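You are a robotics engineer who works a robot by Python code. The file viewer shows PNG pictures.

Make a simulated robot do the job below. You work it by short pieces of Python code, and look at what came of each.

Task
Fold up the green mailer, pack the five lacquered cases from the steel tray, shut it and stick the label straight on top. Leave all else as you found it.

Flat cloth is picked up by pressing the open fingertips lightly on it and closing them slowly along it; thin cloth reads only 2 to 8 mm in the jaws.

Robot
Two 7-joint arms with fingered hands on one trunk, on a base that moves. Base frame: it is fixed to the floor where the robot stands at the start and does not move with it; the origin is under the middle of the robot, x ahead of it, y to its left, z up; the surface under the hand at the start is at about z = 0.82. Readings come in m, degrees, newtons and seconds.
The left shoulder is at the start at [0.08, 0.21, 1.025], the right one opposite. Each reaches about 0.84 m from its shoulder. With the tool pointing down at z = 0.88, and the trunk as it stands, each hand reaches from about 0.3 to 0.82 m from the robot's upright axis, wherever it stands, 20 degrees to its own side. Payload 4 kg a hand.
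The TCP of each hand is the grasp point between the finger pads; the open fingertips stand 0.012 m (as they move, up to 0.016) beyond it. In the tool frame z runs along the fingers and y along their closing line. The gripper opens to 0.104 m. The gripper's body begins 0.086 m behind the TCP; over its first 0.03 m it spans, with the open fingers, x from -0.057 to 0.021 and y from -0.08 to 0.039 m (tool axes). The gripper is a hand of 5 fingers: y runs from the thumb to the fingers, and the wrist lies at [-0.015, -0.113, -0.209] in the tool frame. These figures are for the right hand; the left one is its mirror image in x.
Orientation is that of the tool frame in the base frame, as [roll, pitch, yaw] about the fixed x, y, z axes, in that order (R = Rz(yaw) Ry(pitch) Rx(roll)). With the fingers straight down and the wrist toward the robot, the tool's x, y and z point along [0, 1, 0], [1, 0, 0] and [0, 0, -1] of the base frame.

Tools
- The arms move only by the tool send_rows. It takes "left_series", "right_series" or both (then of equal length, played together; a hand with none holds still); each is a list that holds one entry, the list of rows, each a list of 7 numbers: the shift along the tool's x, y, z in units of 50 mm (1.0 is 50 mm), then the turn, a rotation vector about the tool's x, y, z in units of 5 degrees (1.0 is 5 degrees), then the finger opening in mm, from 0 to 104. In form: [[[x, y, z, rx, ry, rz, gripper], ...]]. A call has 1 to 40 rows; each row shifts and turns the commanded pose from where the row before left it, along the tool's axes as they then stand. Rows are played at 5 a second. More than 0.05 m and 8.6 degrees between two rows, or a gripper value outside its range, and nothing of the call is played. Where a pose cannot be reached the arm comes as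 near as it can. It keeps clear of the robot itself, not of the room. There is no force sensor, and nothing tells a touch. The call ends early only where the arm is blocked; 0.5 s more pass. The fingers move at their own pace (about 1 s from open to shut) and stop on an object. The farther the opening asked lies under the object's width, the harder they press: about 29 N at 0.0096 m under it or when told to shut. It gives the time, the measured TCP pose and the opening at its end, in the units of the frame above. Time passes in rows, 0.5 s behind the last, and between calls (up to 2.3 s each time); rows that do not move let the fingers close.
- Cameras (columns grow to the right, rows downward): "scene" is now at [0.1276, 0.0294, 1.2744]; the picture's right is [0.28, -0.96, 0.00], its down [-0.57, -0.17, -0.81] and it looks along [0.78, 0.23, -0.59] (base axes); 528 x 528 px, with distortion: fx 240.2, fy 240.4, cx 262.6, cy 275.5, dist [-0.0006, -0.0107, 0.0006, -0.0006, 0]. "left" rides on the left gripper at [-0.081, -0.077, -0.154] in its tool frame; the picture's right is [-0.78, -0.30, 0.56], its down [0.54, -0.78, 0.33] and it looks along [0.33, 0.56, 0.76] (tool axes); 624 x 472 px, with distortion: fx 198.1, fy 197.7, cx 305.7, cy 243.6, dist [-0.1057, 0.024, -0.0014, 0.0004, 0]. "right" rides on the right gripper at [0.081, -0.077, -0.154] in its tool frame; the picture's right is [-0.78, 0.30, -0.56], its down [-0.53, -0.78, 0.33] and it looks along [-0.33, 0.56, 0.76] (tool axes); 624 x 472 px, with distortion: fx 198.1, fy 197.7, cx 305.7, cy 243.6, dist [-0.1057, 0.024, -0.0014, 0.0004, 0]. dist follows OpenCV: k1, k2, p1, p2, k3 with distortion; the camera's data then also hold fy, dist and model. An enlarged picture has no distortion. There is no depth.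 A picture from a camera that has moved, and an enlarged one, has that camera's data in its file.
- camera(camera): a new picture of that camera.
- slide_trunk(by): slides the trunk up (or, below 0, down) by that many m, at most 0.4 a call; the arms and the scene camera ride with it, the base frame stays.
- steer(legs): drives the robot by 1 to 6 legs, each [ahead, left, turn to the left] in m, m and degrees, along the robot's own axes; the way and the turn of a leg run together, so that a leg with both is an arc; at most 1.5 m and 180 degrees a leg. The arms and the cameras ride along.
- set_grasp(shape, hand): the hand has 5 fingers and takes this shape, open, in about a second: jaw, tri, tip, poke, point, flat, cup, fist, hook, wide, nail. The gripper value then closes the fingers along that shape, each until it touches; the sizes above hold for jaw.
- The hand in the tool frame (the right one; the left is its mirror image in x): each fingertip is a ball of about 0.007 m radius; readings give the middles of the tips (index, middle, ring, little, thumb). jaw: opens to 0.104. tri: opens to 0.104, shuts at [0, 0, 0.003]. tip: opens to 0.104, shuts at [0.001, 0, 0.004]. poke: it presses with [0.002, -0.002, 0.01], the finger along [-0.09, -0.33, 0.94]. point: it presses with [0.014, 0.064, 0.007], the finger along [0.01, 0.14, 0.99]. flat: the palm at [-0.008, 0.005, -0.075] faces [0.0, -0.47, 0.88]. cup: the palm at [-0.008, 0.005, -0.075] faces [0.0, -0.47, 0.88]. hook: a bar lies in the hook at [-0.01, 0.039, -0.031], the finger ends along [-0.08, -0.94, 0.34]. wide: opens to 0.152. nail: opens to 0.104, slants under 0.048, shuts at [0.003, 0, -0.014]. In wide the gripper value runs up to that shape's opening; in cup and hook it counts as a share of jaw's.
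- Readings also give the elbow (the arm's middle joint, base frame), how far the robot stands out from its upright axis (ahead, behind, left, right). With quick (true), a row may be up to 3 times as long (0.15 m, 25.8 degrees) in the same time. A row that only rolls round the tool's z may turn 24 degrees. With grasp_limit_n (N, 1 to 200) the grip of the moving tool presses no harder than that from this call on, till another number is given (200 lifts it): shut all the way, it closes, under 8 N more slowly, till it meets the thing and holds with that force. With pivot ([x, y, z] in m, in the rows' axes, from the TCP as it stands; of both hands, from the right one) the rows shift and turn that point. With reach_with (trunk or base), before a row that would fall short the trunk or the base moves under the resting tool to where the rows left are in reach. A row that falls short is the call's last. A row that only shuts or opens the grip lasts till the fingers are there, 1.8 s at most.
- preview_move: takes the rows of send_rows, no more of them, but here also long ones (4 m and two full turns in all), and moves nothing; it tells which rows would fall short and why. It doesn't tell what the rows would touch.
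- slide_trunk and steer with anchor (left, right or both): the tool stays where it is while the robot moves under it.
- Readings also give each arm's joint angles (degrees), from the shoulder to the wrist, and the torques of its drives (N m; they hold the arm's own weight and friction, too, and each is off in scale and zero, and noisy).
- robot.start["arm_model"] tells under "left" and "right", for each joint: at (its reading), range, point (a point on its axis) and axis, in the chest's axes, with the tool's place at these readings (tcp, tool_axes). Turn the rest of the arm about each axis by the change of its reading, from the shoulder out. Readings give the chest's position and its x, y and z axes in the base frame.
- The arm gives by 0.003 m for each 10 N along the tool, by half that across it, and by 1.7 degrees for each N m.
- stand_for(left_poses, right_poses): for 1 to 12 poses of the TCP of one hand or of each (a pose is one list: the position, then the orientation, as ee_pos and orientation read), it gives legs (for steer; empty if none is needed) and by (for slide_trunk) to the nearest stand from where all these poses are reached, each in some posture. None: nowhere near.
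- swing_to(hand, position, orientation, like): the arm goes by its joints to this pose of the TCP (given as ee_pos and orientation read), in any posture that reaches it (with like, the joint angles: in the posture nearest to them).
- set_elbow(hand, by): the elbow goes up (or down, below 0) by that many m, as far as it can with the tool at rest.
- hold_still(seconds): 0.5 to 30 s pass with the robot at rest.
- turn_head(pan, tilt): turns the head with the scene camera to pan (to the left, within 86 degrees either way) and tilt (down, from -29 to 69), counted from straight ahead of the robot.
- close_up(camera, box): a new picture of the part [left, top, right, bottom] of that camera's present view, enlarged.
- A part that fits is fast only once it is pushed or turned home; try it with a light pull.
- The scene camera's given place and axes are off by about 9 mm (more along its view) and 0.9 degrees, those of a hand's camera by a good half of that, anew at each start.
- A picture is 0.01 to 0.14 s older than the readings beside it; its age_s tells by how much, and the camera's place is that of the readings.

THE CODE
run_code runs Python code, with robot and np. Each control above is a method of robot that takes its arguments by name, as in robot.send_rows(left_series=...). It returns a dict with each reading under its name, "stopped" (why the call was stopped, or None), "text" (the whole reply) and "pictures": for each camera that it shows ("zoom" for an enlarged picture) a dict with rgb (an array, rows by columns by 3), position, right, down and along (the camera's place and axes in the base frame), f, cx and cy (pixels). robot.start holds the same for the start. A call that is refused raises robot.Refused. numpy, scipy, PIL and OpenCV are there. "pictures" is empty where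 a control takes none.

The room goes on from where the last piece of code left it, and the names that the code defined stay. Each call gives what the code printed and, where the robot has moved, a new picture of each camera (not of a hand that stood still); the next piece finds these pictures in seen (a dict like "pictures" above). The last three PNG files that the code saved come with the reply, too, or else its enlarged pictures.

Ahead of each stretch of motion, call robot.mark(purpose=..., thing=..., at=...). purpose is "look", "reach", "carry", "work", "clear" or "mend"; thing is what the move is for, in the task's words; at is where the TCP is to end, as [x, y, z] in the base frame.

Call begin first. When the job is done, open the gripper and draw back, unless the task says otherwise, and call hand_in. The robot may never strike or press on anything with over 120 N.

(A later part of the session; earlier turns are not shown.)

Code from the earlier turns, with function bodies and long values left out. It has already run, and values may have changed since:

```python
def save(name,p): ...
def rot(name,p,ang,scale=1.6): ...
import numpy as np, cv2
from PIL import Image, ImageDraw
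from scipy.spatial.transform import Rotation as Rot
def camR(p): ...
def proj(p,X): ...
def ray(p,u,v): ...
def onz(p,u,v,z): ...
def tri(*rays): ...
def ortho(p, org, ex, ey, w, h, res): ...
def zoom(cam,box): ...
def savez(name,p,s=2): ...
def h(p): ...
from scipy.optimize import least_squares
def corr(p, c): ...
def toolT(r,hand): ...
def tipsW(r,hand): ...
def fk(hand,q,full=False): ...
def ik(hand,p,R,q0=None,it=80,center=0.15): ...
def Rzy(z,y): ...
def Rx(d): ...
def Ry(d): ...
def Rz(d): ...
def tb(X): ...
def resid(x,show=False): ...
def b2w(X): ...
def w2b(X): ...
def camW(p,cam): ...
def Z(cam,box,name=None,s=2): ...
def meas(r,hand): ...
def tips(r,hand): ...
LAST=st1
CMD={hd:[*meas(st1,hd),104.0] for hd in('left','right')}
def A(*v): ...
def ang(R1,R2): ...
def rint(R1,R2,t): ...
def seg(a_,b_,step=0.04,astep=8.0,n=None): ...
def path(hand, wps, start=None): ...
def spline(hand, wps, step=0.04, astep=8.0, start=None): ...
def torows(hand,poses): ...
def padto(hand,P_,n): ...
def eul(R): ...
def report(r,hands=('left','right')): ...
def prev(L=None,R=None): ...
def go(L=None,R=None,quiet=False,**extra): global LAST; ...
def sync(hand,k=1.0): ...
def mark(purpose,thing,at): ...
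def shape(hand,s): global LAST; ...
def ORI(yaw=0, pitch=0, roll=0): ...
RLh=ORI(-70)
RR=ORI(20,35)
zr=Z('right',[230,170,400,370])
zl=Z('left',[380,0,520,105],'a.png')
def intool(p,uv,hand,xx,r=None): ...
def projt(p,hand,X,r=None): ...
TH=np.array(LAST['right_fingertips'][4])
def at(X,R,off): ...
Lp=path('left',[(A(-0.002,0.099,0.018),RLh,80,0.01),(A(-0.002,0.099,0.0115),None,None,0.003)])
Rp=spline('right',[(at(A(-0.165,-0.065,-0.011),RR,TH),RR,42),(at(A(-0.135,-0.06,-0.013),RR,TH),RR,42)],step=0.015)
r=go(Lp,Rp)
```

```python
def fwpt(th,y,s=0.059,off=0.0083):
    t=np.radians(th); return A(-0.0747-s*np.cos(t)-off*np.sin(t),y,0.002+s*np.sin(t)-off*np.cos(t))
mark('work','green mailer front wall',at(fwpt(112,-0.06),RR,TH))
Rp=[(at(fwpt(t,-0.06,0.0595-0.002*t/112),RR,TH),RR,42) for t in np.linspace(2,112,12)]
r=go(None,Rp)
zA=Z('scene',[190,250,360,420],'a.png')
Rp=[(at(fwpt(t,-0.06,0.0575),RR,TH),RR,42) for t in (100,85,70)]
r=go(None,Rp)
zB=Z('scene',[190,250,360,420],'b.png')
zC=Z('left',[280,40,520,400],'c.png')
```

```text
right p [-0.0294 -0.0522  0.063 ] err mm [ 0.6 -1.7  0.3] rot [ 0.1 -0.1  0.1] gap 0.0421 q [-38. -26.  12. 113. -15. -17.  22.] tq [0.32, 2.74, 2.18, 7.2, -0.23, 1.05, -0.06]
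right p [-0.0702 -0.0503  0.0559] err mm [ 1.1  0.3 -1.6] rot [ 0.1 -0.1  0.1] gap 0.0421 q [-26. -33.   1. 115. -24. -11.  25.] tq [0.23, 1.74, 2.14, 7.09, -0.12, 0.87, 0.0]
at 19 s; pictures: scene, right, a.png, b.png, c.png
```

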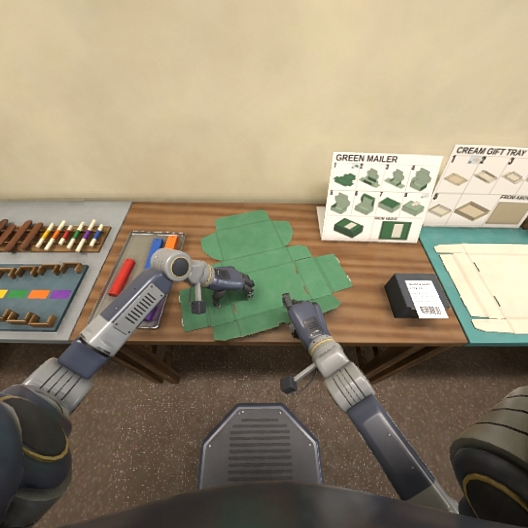

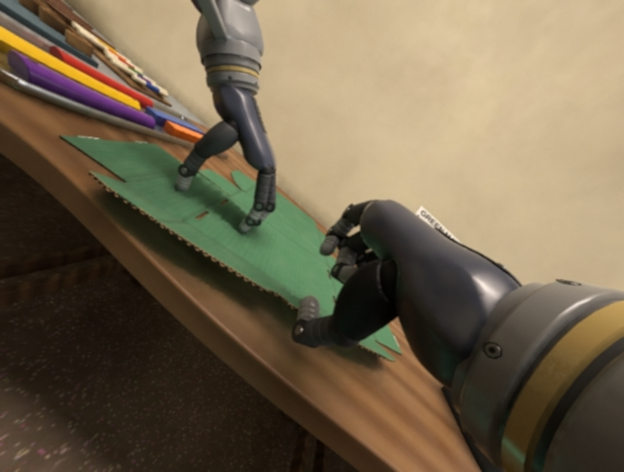

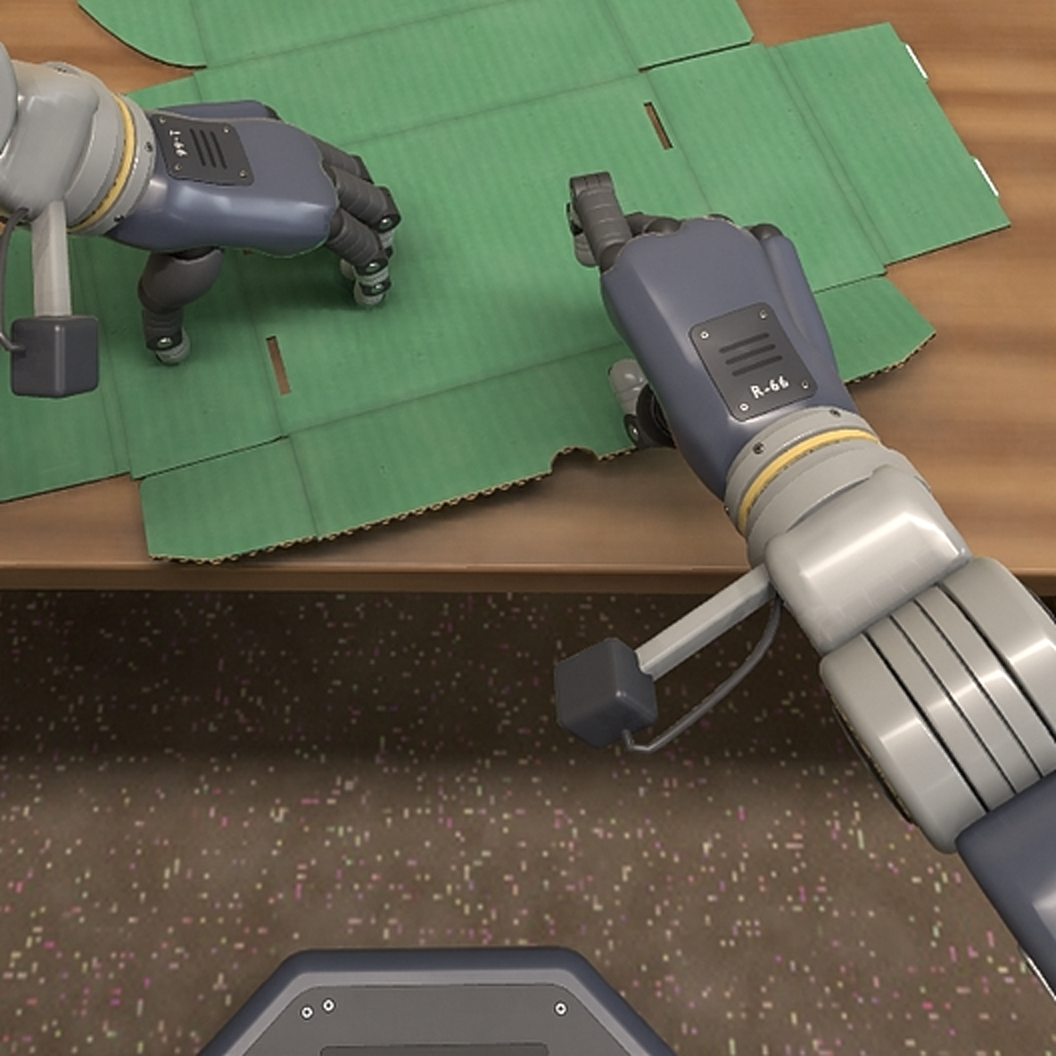

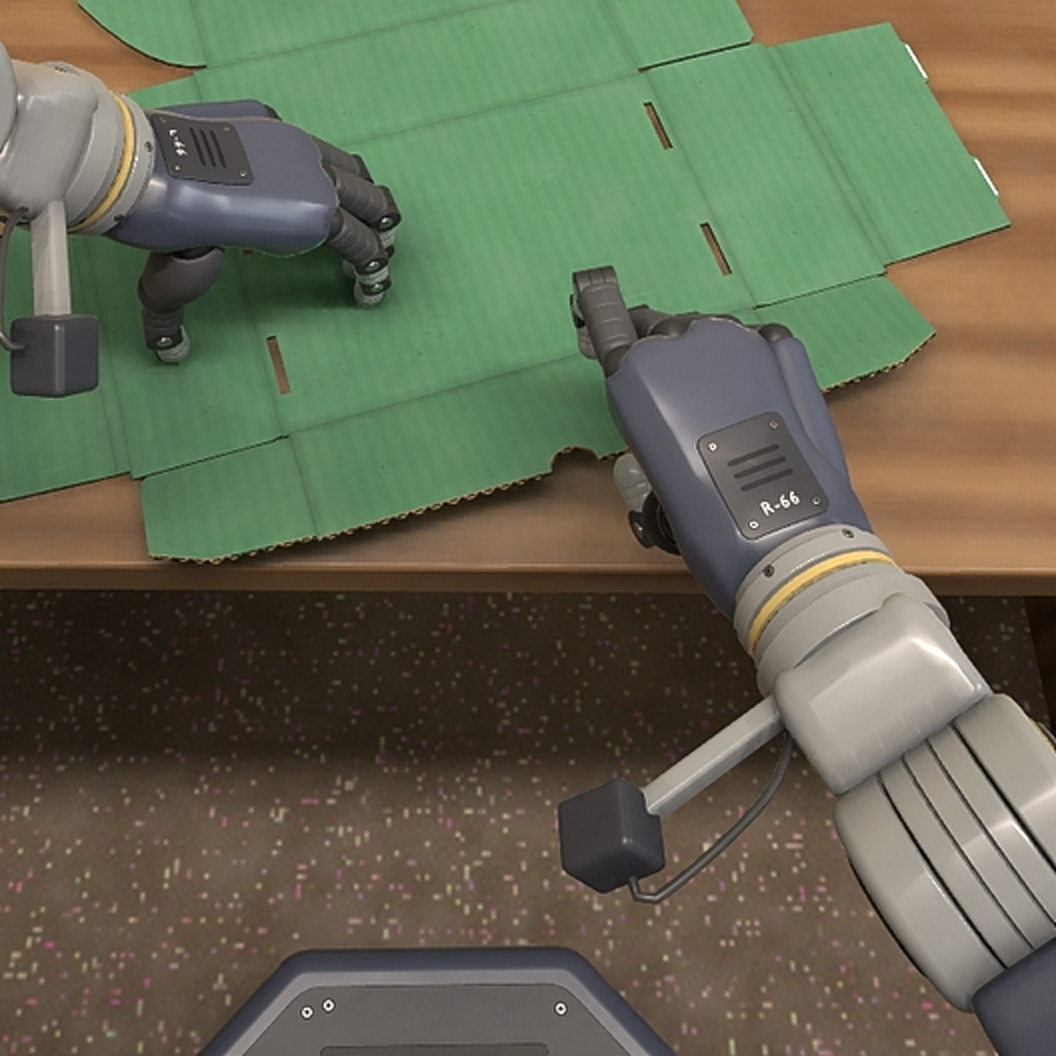

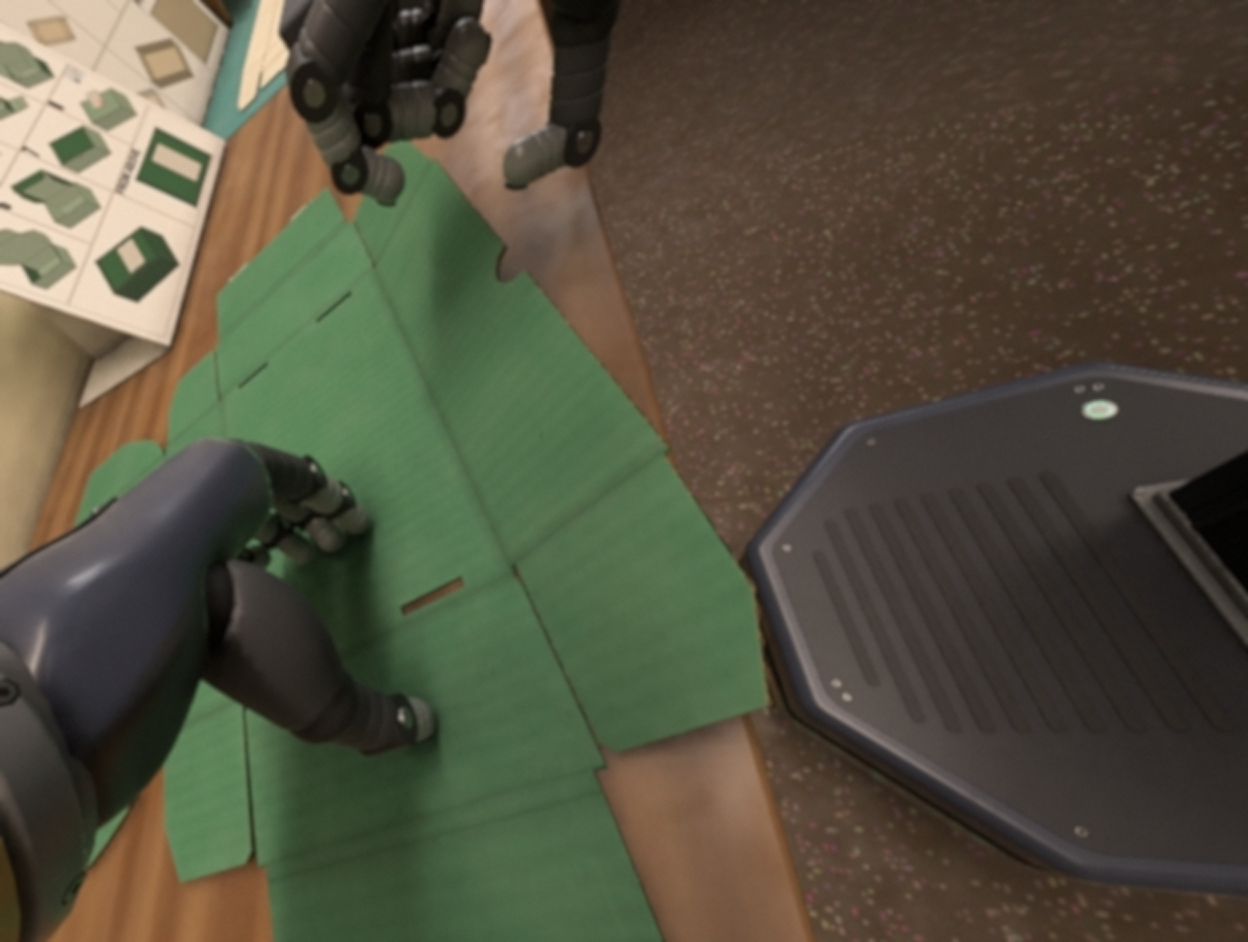

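```python
def mir(P_): return [(x,-y) for x,y in P_]
earF=[(-77.5,115),(-77.5,181),(-81,185),(-125.4,185),(-138,161),(-141,115)]
earB=[(77.5,115),(77.5,181),(81,185),(126.5,185),(139,161),(141,115)]
dust=[(146.5,107.5),(150,120),(160,135),(180,152),(206,167),(261.5,167),(282,107.5)]
side=[(-75.5,117.7),(-75.5,188),(75.5,188),(75.5,117.7)]; spn=[(-72,188),(-72,194),(72,194),(72,188)]
inn=[(-71.8,194),(-68.4,261),(-52,261),(-52,264),(-28,264),(-28,261),(28,261),(28,264),(52,264),(52,261),(68.4,261),(71.8,194)]
PAN={'base':(None,None,None,[(-74.7,-117.7),(74.7,-117.7),(74.7,117.7),(-74.7,117.7)]),
'F':('base',(-74.7,0),(0,1,0),[(-74.7,-115),(-143,-115),(-143,-10.5),(-133,0),(-143,10.5),(-143,115),(-74.7,115)]),
'B':('base',(74.7,0),(0,-1,0),[(74.7,-115),(144.5,-115),(144.5,115),(74.7,115)]),
'eFL':('F',(0,115),(1,0,0),earF),'eFR':('F',(0,-115),(-1,0,0),mir(earF)),'eBL':('B',(0,115),(1,0,0),earB),'eBR':('B',(0,-115),(-1,0,0),mir(earB)),
'lid':('B',(144.5,0),(0,-1,0),[(144.5,-107.5),(289.5,-107.5),(289.5,107.5),(144.5,107.5)]),
'dL':('lid',(0,107.5),(1,0,0),dust),'dR':('lid',(0,-107.5),(-1,0,0),mir(dust)),
'tuck':('lid',(289.5,0),(0,-1,0),[(289.5,-102.5),(338,-102.5),(349,-97),(353.5,-86),(353.5,86),(349,97),(338,102.5),(289.5,102.5)]),
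'sL':('base',(0,117.7),(1,0,0),side),'pL':('sL',(0,188),(1,0,0),spn),'iL':('pL',(0,194),(1,0,0),inn),
'sR':('base',(0,-117.7),(-1,0,0),mir(side)),'pR':('sR',(0,-188),(-1,0,0),mir(spn)),'iR':('pR',(0,-194),(-1,0,0),mir(inn))}
BX={k:0.0 for k in PAN if k!='base'}; BX.update(x=0.,y=0.,z=1.5,yaw=0.,rx=0.,ry=0.)
def panT(k,S=None):
    S=S or BX
    if k=='base': return Rz(S['yaw'])@Ry(S['ry'])@Rx(S['rx']),A(S['x'],S['y'],S['z'])/1000
    par,hp,ax,_=PAN[k]; R,t=panT(par,S); hp=A(*hp,0)/1000
    Ri=Rot.from_rotvec(np.radians(S[k])*np.array(ax,float)).as_matrix()
    return R@Ri,t+R@(hp-Ri@hp)
def bp(k,x,y,n=0.0,S=None,**ov):
    S=dict(S or BX,**ov); R,t=panT(k,S); return t+R@A(x,y,n)/1000
def overlay(p,name,S=None,s=2,extra=None):
    im=cv2.resize(np.asarray(p['rgb']).astype('uint8'),None,fx=s,fy=s,interpolation=cv2.INTER_CUBIC)
    for k,(par,hp,ax,poly) in PAN.items():
        R,t=panT(k,S); Q=np.array([A(x,y,0)/1000 for x,y in poly+[poly[0]]])
        Q=np.vstack([np.linspace(Q[i],Q[i+1],6) for i in range(len(Q)-1)])@R.T+t
        uv=(proj(p,Q)+.5)*s-.5
        if np.abs(uv).max()<9000: cv2.polylines(im,[(uv*16).astype('int32')],False,(255,0,255),1,cv2.LINE_AA,4)
    for X in (extra if extra is not None else []):
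        u=((proj(p,X)[0]+.5)*s-.5); cv2.circle(im,(int(u[0]),int(u[1])),4,(255,255,0),1)
    Image.fromarray(im).save(name)
def fit(O,free,upd=True,prior=None):
    # O: (pic,(u,v) in 2x px,panel,(x,y[,n])) or (pic,(u,v),panel,(x,y),(x2,y2)) for a point on a line
    def f(v):
        S=dict(BX,**dict(zip(free,v))); out=[]
        for o in O:
            p,uv,k,xy=o[:4]; u=proj(p,bp(k,*xy,S=S))[0]; e=u-h(uv)
            sc=1000*np.linalg.norm(bp(k,*xy,S=S)-p['position'])/p['f']
            if len(o)>4:
                d=proj(p,bp(k,*o[4],S=S))[0]-u; d/=np.linalg.norm(d); out+=[(e[0]*d[1]-e[1]*d[0])*sc,0]
            else: out+=list(e*sc)
        out+=[(v[i]-BX[k])*0.02 for i,k in enumerate(free)]
        return np.array(out)
    s=least_squares(f,[BX[k] for k in free]); print(dict(zip(free,s.x.round(1).tolist())),'res mm',np.linalg.norm(s.fun[:2*len(O)].reshape(-1,2),axis=1).round(1))
    if upd: BX.update(dict(zip(free,s.x.tolist())))
fit([(zB,(279,365),'base',(-39.5,112,1)),(zB,(659,125),'base',(39.5,-112,1)),(zB,(717,249),'base',(-39.5,-112,1)),(zB,(1011,226),'iR',(-68.4,-261,1)),(zB,(891,22),'iR',(68.4,-261,1)),(zB,(318,537),'F',(-143,115,1)),(zC,(668,450),'F',(-143,115,1)),(zC,(433,596),'base',(-39.5,112,1)),(zC,(335,307),'base',(-39.5,-112,1)),(zC,(768,707),'eFL',(-125.4,185,1))],['x','y','yaw','F','eFL'])
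overlay(zB,'a.png'); overlay(zC,'b.png'); report(LAST); print(tips(LAST,'left'))
```

```text
{'x': 44.7, 'y': -1.5, 'yaw': 15.9, 'F': 24.0, 'eFL': -2.7} res mm [1.4 1.3 1.1 0.3 1.9 1.4 1.7 1.6 1.9 1. ]
left p [-0.0018  0.0983  0.015 ] err mm [ 0.2 -0.7  3.5] rot [-0.6 -0.   0.2] gap 0.079 q [ 50.  37. -81.  89.  61. -65. -42.] tq [-0.17, 6.7, 1.09, 2.61, 0.16, 0.32, -0.03]
right p [-0.0702 -0.0503  0.0559] err mm [ 1.1  0.3 -1.6] rot [ 0.1 -0.1  0.1] gap 0.0421 q [-26. -33.   1. 115. -24. -11.  25.] tq [0.23, 1.74, 2.14, 7.09, -0.12, 0.87, 0.0]
[[ 0.0094  0.0515  0.0116]
 [ 0.0248  0.0583  0.0111]
 [ 0.0402  0.0623  0.0152]
 [ 0.0545  0.0694  0.0293]
 [-0.0186  0.1427  0.0111]]
at 19 s; pictures: a.png, b.png
```

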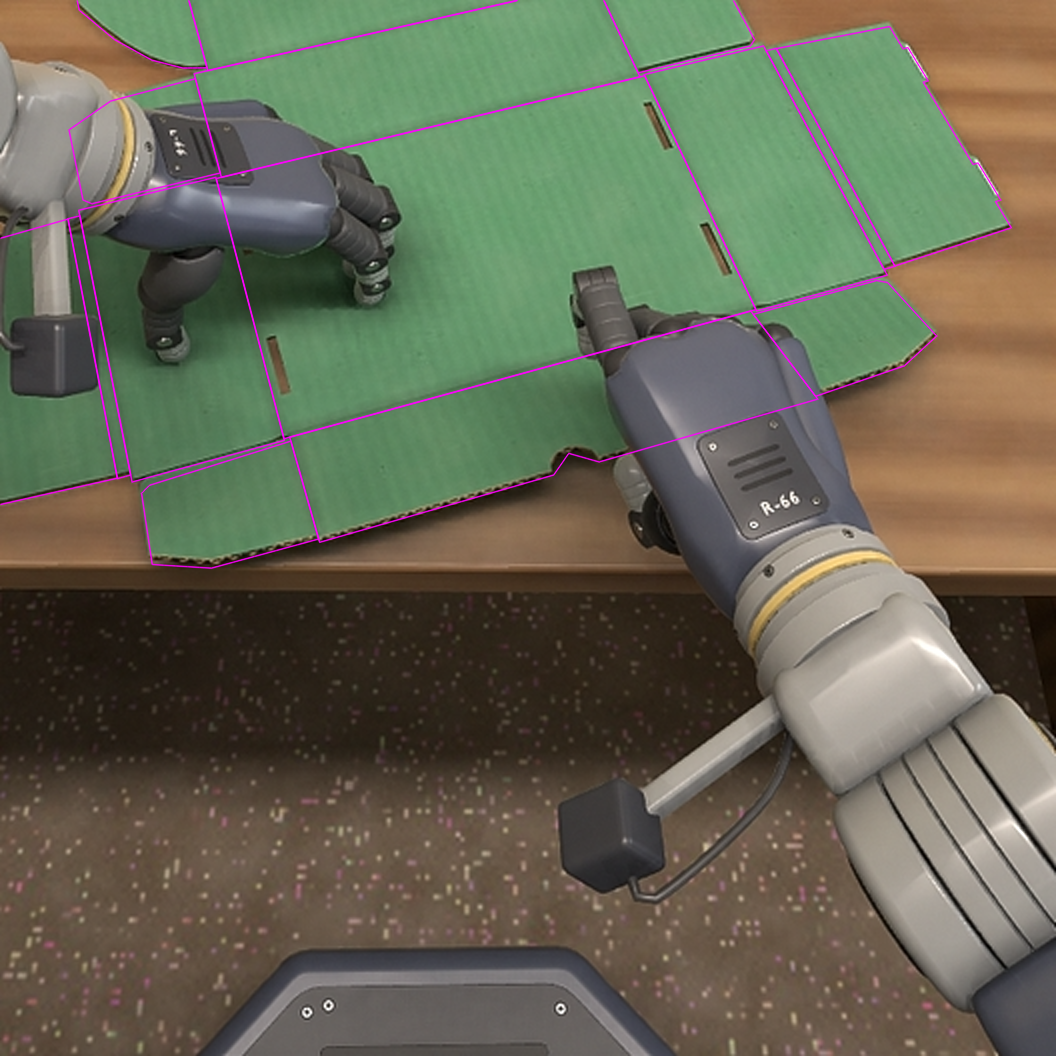

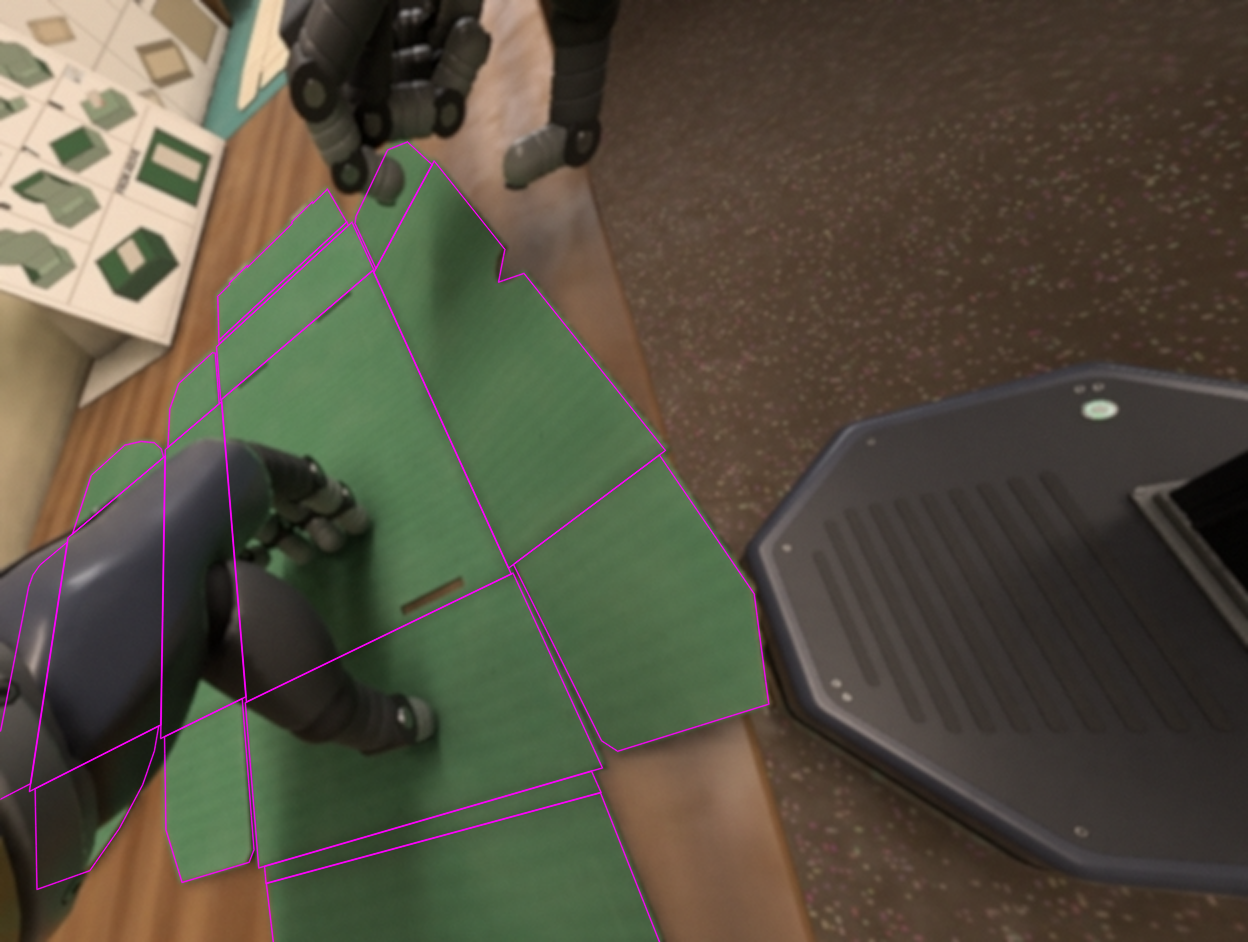

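```python
def bw(x,y,z,S=None):
    S=S or BX; return Rz(S['yaw'])@A(x,y,0)+A(S['x']/1000,S['y']/1000,z)
mark('mend','green mailer',A(0.015,0.048,0.006))
h1=bw(0.015,0.048,0.0); R1=ORI(BX['yaw']-80,1)
Lp=spline('left',[(CMD['left'][0]+A(0.003,-0.002,0.018),None,90),(h1+A(0,0,0.03),R1,104)],step=0.025)
Lp+=path('left',[(h1+A(0,0,0.016),R1,104,0.008),(h1+A(0,0,0.008),R1,104,0.004)],start=Lp[-1])
Rp=spline('right',[(at(A(-0.15,-0.07,0.045),RR,TH),RR,42),(at(A(-0.17,-0.075,0.013),RR,TH),RR,42)],step=0.02)
r=go(Lp,Rp); print(tips(r,'left'))
Lp=path('left',[(A(0.015,0.048,0.008),ORI(-80,1),104,0.008)])
r=go(Lp); print(tips(r,'left'))
zB=Z('scene',[190,250,360,420],'a.png')
zC=Z('right',[60,60,400,380],'b.png')
```

```text
left p [0.0445 0.0471 0.0127] err mm [-1.5 -1.6  4.7] rot [-0.6 -0.3  0. ] gap 0.0974 q [ 34.  41. -75.  79.  58. -57. -31.] tq [0.31, 8.0, 1.48, 1.51, -0.22, 0.08, -0.07]
right p [-0.1388 -0.0652  0.0184] err mm [0.3 0.3 1.1] rot [ 0.1 -0.1  0.1] gap 0.0421 q [-11. -47.  -6. 112. -28.   8.  23.] tq [0.7, -0.9, 1.56, 6.54, -0.06, 1.01, 0.0]
[[ 0.0641 -0.0071  0.0119]
 [ 0.0806 -0.001   0.0099]
 [ 0.0947  0.0054  0.0144]
 [ 0.108   0.0147  0.0333]
 [ 0.0186  0.1001  0.0093]]
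left p [0.0188 0.0487 0.013 ] err mm [3.8 0.7 5. ] rot [-0.5 -0.3  0.3] gap 0.0945 q [ 34.  42. -76.  78.  69. -63. -49.] tq [-0.26, 6.13, 0.06, 1.62, 0.26, -0.88, 0.04]
[[ 0.023  -0.0088  0.012 ]
 [ 0.0405 -0.0074  0.01  ]
 [ 0.0558 -0.005   0.0146]
 [ 0.0711  0.0002  0.0335]
 [ 0.0083  0.1039  0.0095]]
at 24 s; pictures: scene, right, left, a.png, b.png
```

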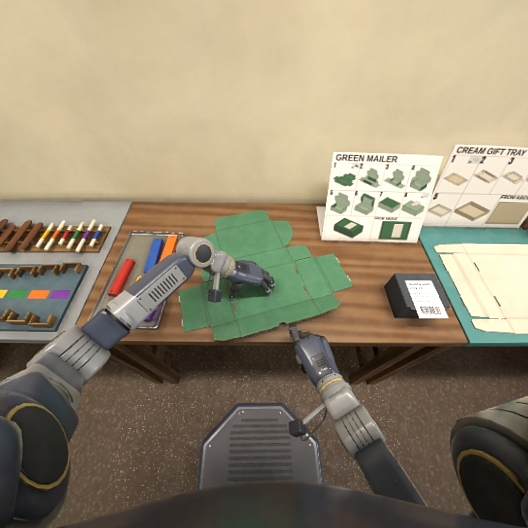

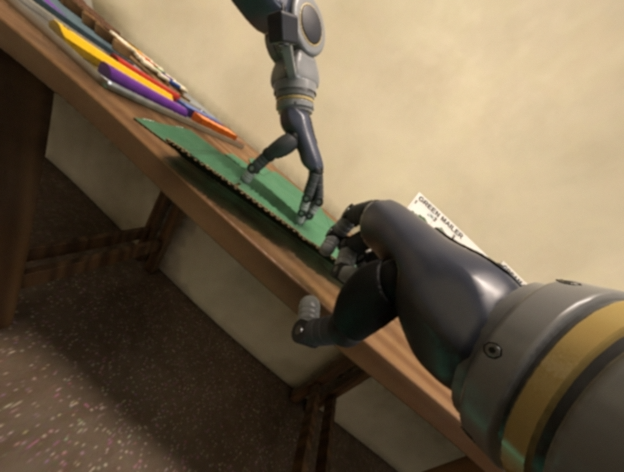

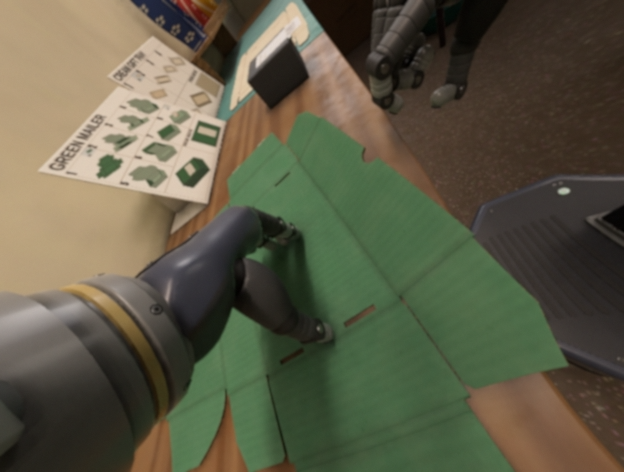

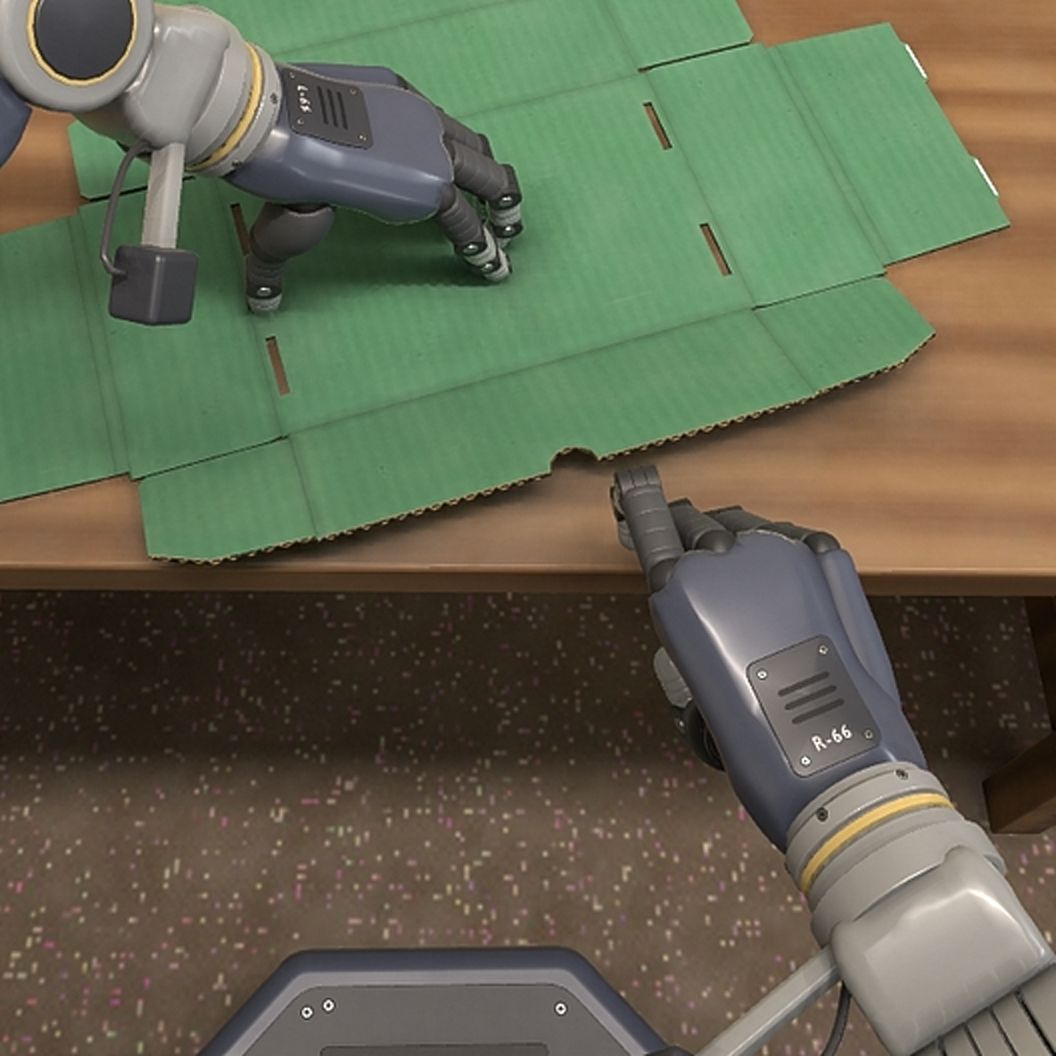

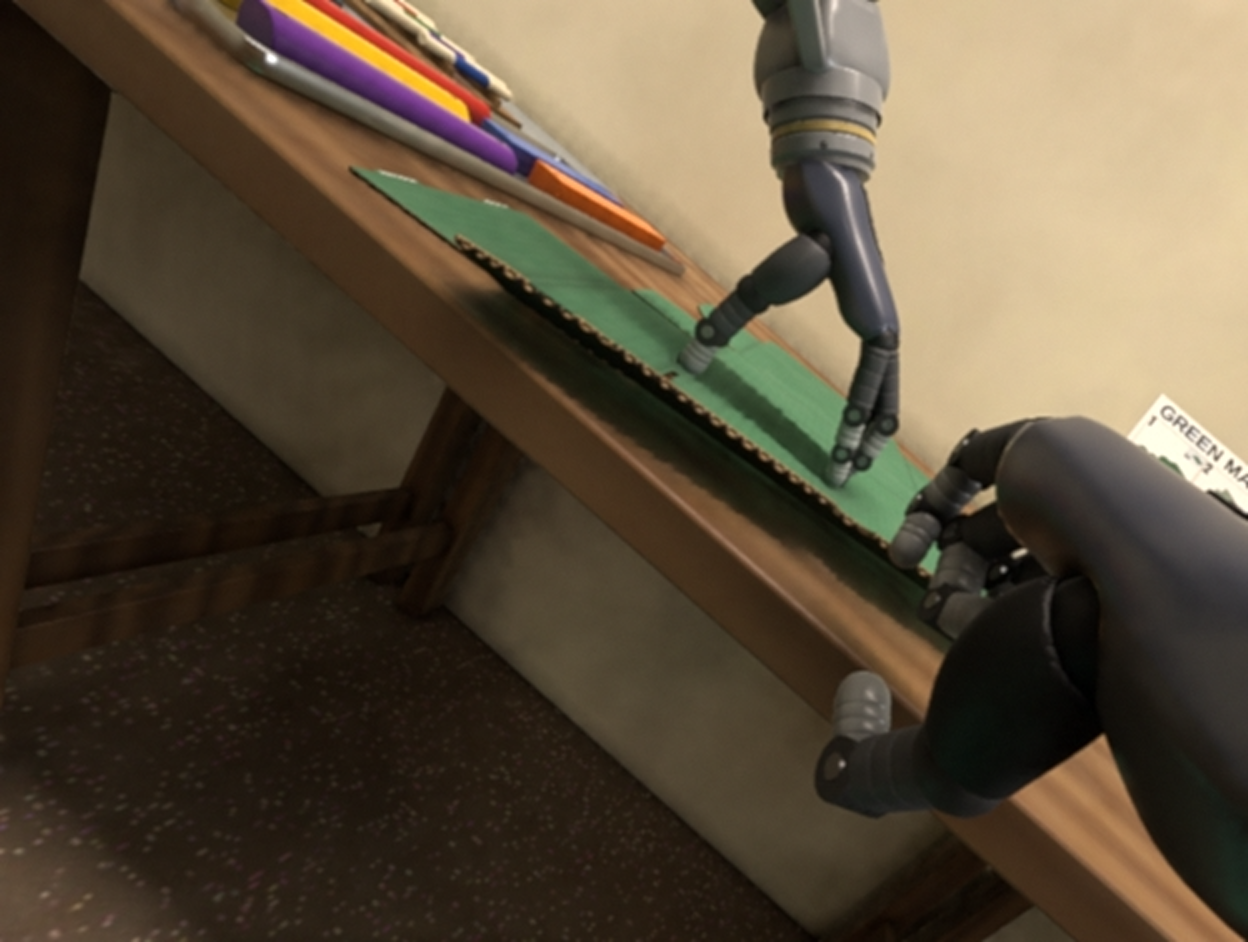

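```python
RR2=ORI(25,35)
def fw(th,y,s=55,off=8.3): return bp('F',-74.7-s,y,-off,F=th)
mark('work','green mailer front wall',at(fw(70,-70),RR2,TH))
h1=bw(0.012,0.05,0.0); R1=ORI(BX['yaw']-85,1)
Lp=spline('left',[(CMD['left'][0]+A(0.003,0,0.010),None,104),(h1+A(0,0,0.017),R1,104),(h1+A(0,0,0.005),R1,104)],step=0.008)
p0=fw(20,-70); p0[2]=0.0135
Rp=spline('right',[(at(p0+Rz(16)@A(-0.03,0,0),RR2,TH),RR2,42),(at(p0,RR2,TH),RR2,42)],step=0.018)
n=max(len(Lp),len(Rp)); Rp=padto('right',Rp,n)
Rp+=[(at(fw(t,-70),RR2,TH),RR2,42) for t in np.linspace(26,70,6)]
r=go(Lp,Rp); print(tips(r,'left'))
zB=Z('scene',[190,230,360,400]); overlay(zB,'a.png',dict(BX,F=70))
zC=Z('left',[240,40,520,400]); overlay(zC,'b.png',dict(BX,F=70))
```

```text
left p [0.0458 0.0478 0.0148] err mm [ 3.3 -2.   9.8] rot [-0.5 -0.3  0.5] gap 0.0987 q [ 33.  43. -75.  78.  63. -59. -37.] tq [-1.25, 6.34, -0.83, 0.18, -0.29, -1.0, -0.16]
right p [-0.003  -0.0864  0.0549] err mm [ 0.4 -1.8  0.3] rot [ 0.2 -0.  -0.1] gap 0.0433 q [-75. -35.  44. 108. -16. -13.  42.] tq [0.9, 2.43, 4.14, 8.93, -0.39, 1.97, 0.05]
[[ 0.0611 -0.0078  0.0139]
 [ 0.0798 -0.0032  0.0134]
 [ 0.0926  0.0023  0.0164]
 [ 0.1065  0.0105  0.0354]
 [ 0.0238  0.1037  0.0119]]
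at 27 s; pictures: scene, right, left, a.png, b.png
```

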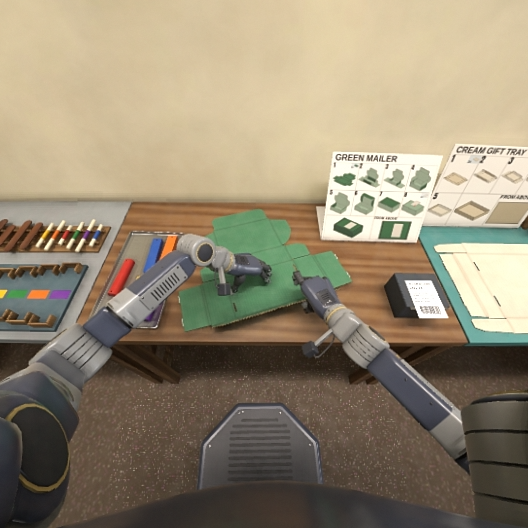

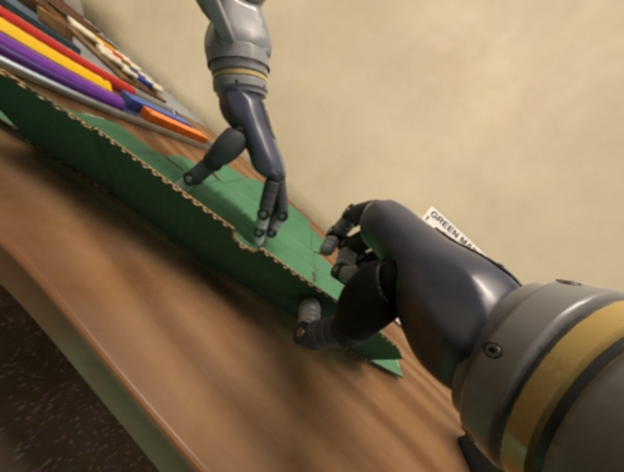

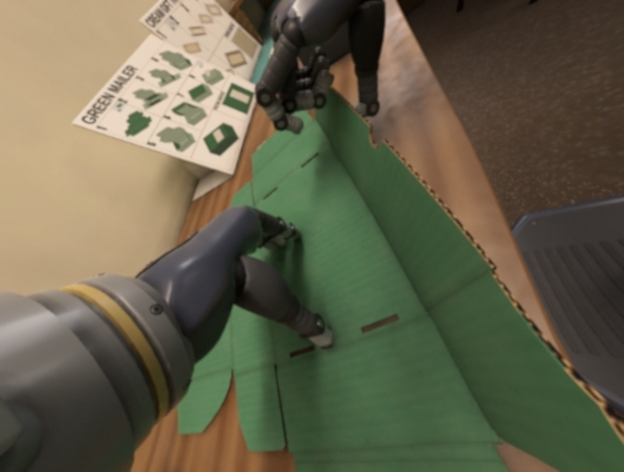

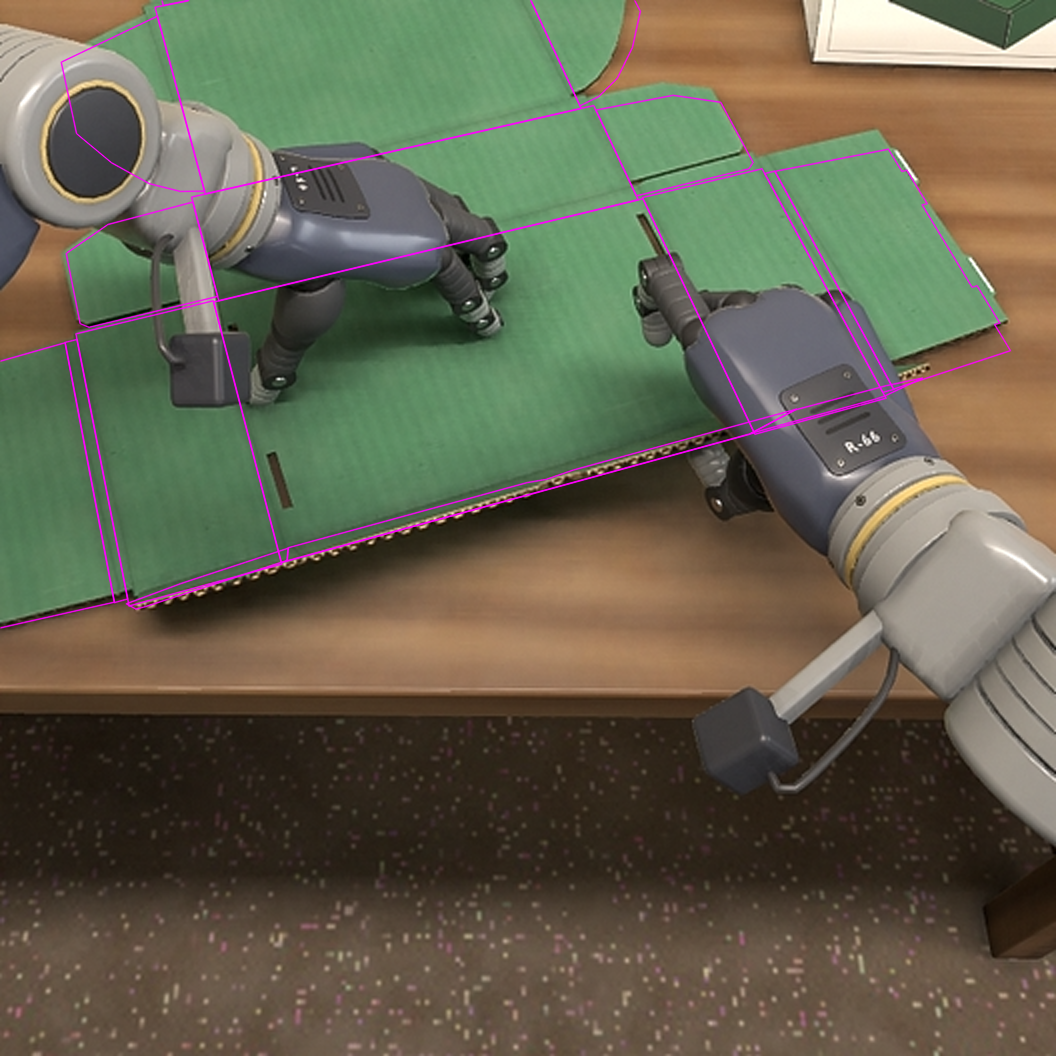

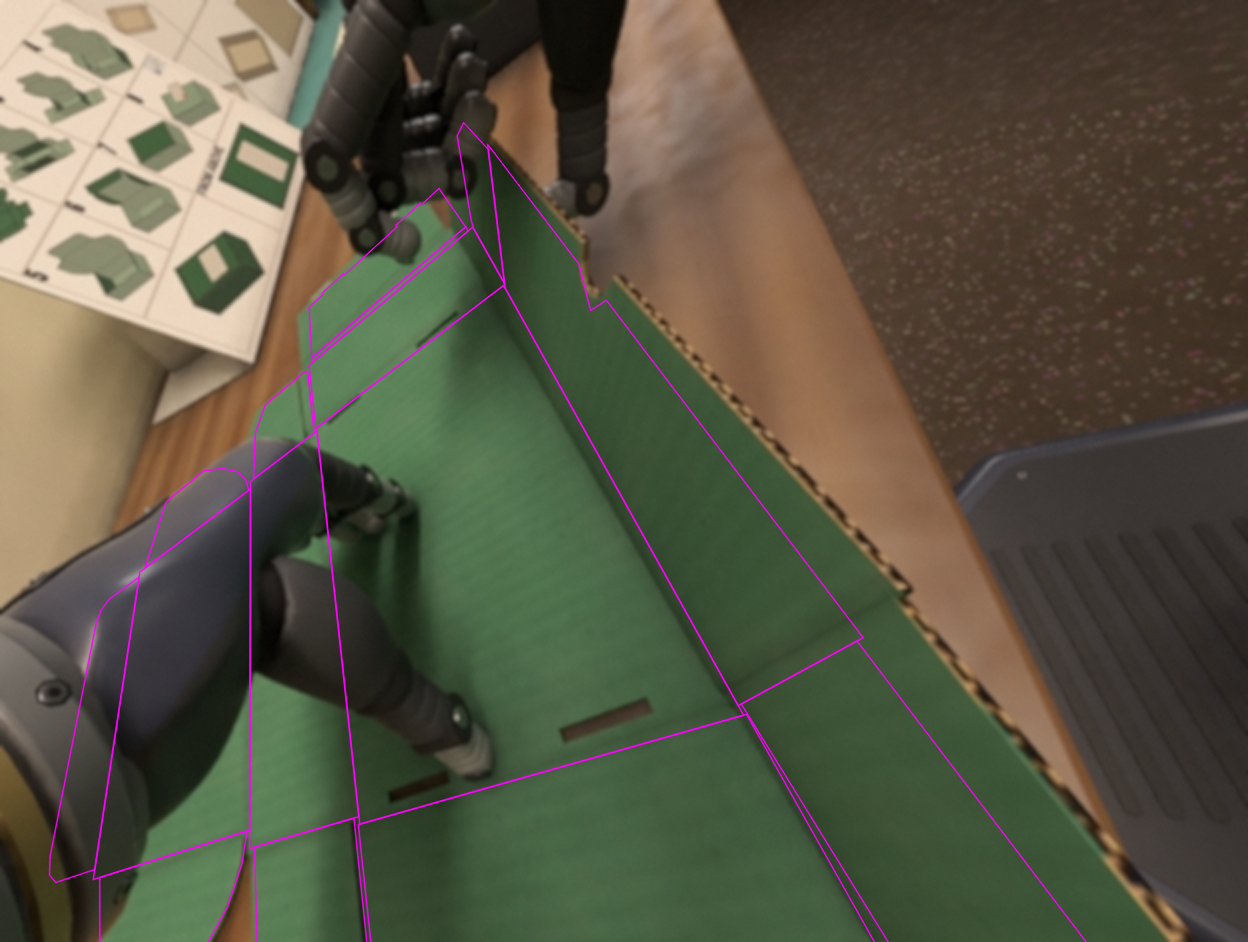

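```python
savez('a.png',zB); savez('b.png',zC)
zD=Z('right',[0,40,420,400],'c.png')
```

```text
at 27 s; pictures: a.png, b.png, c.png
```

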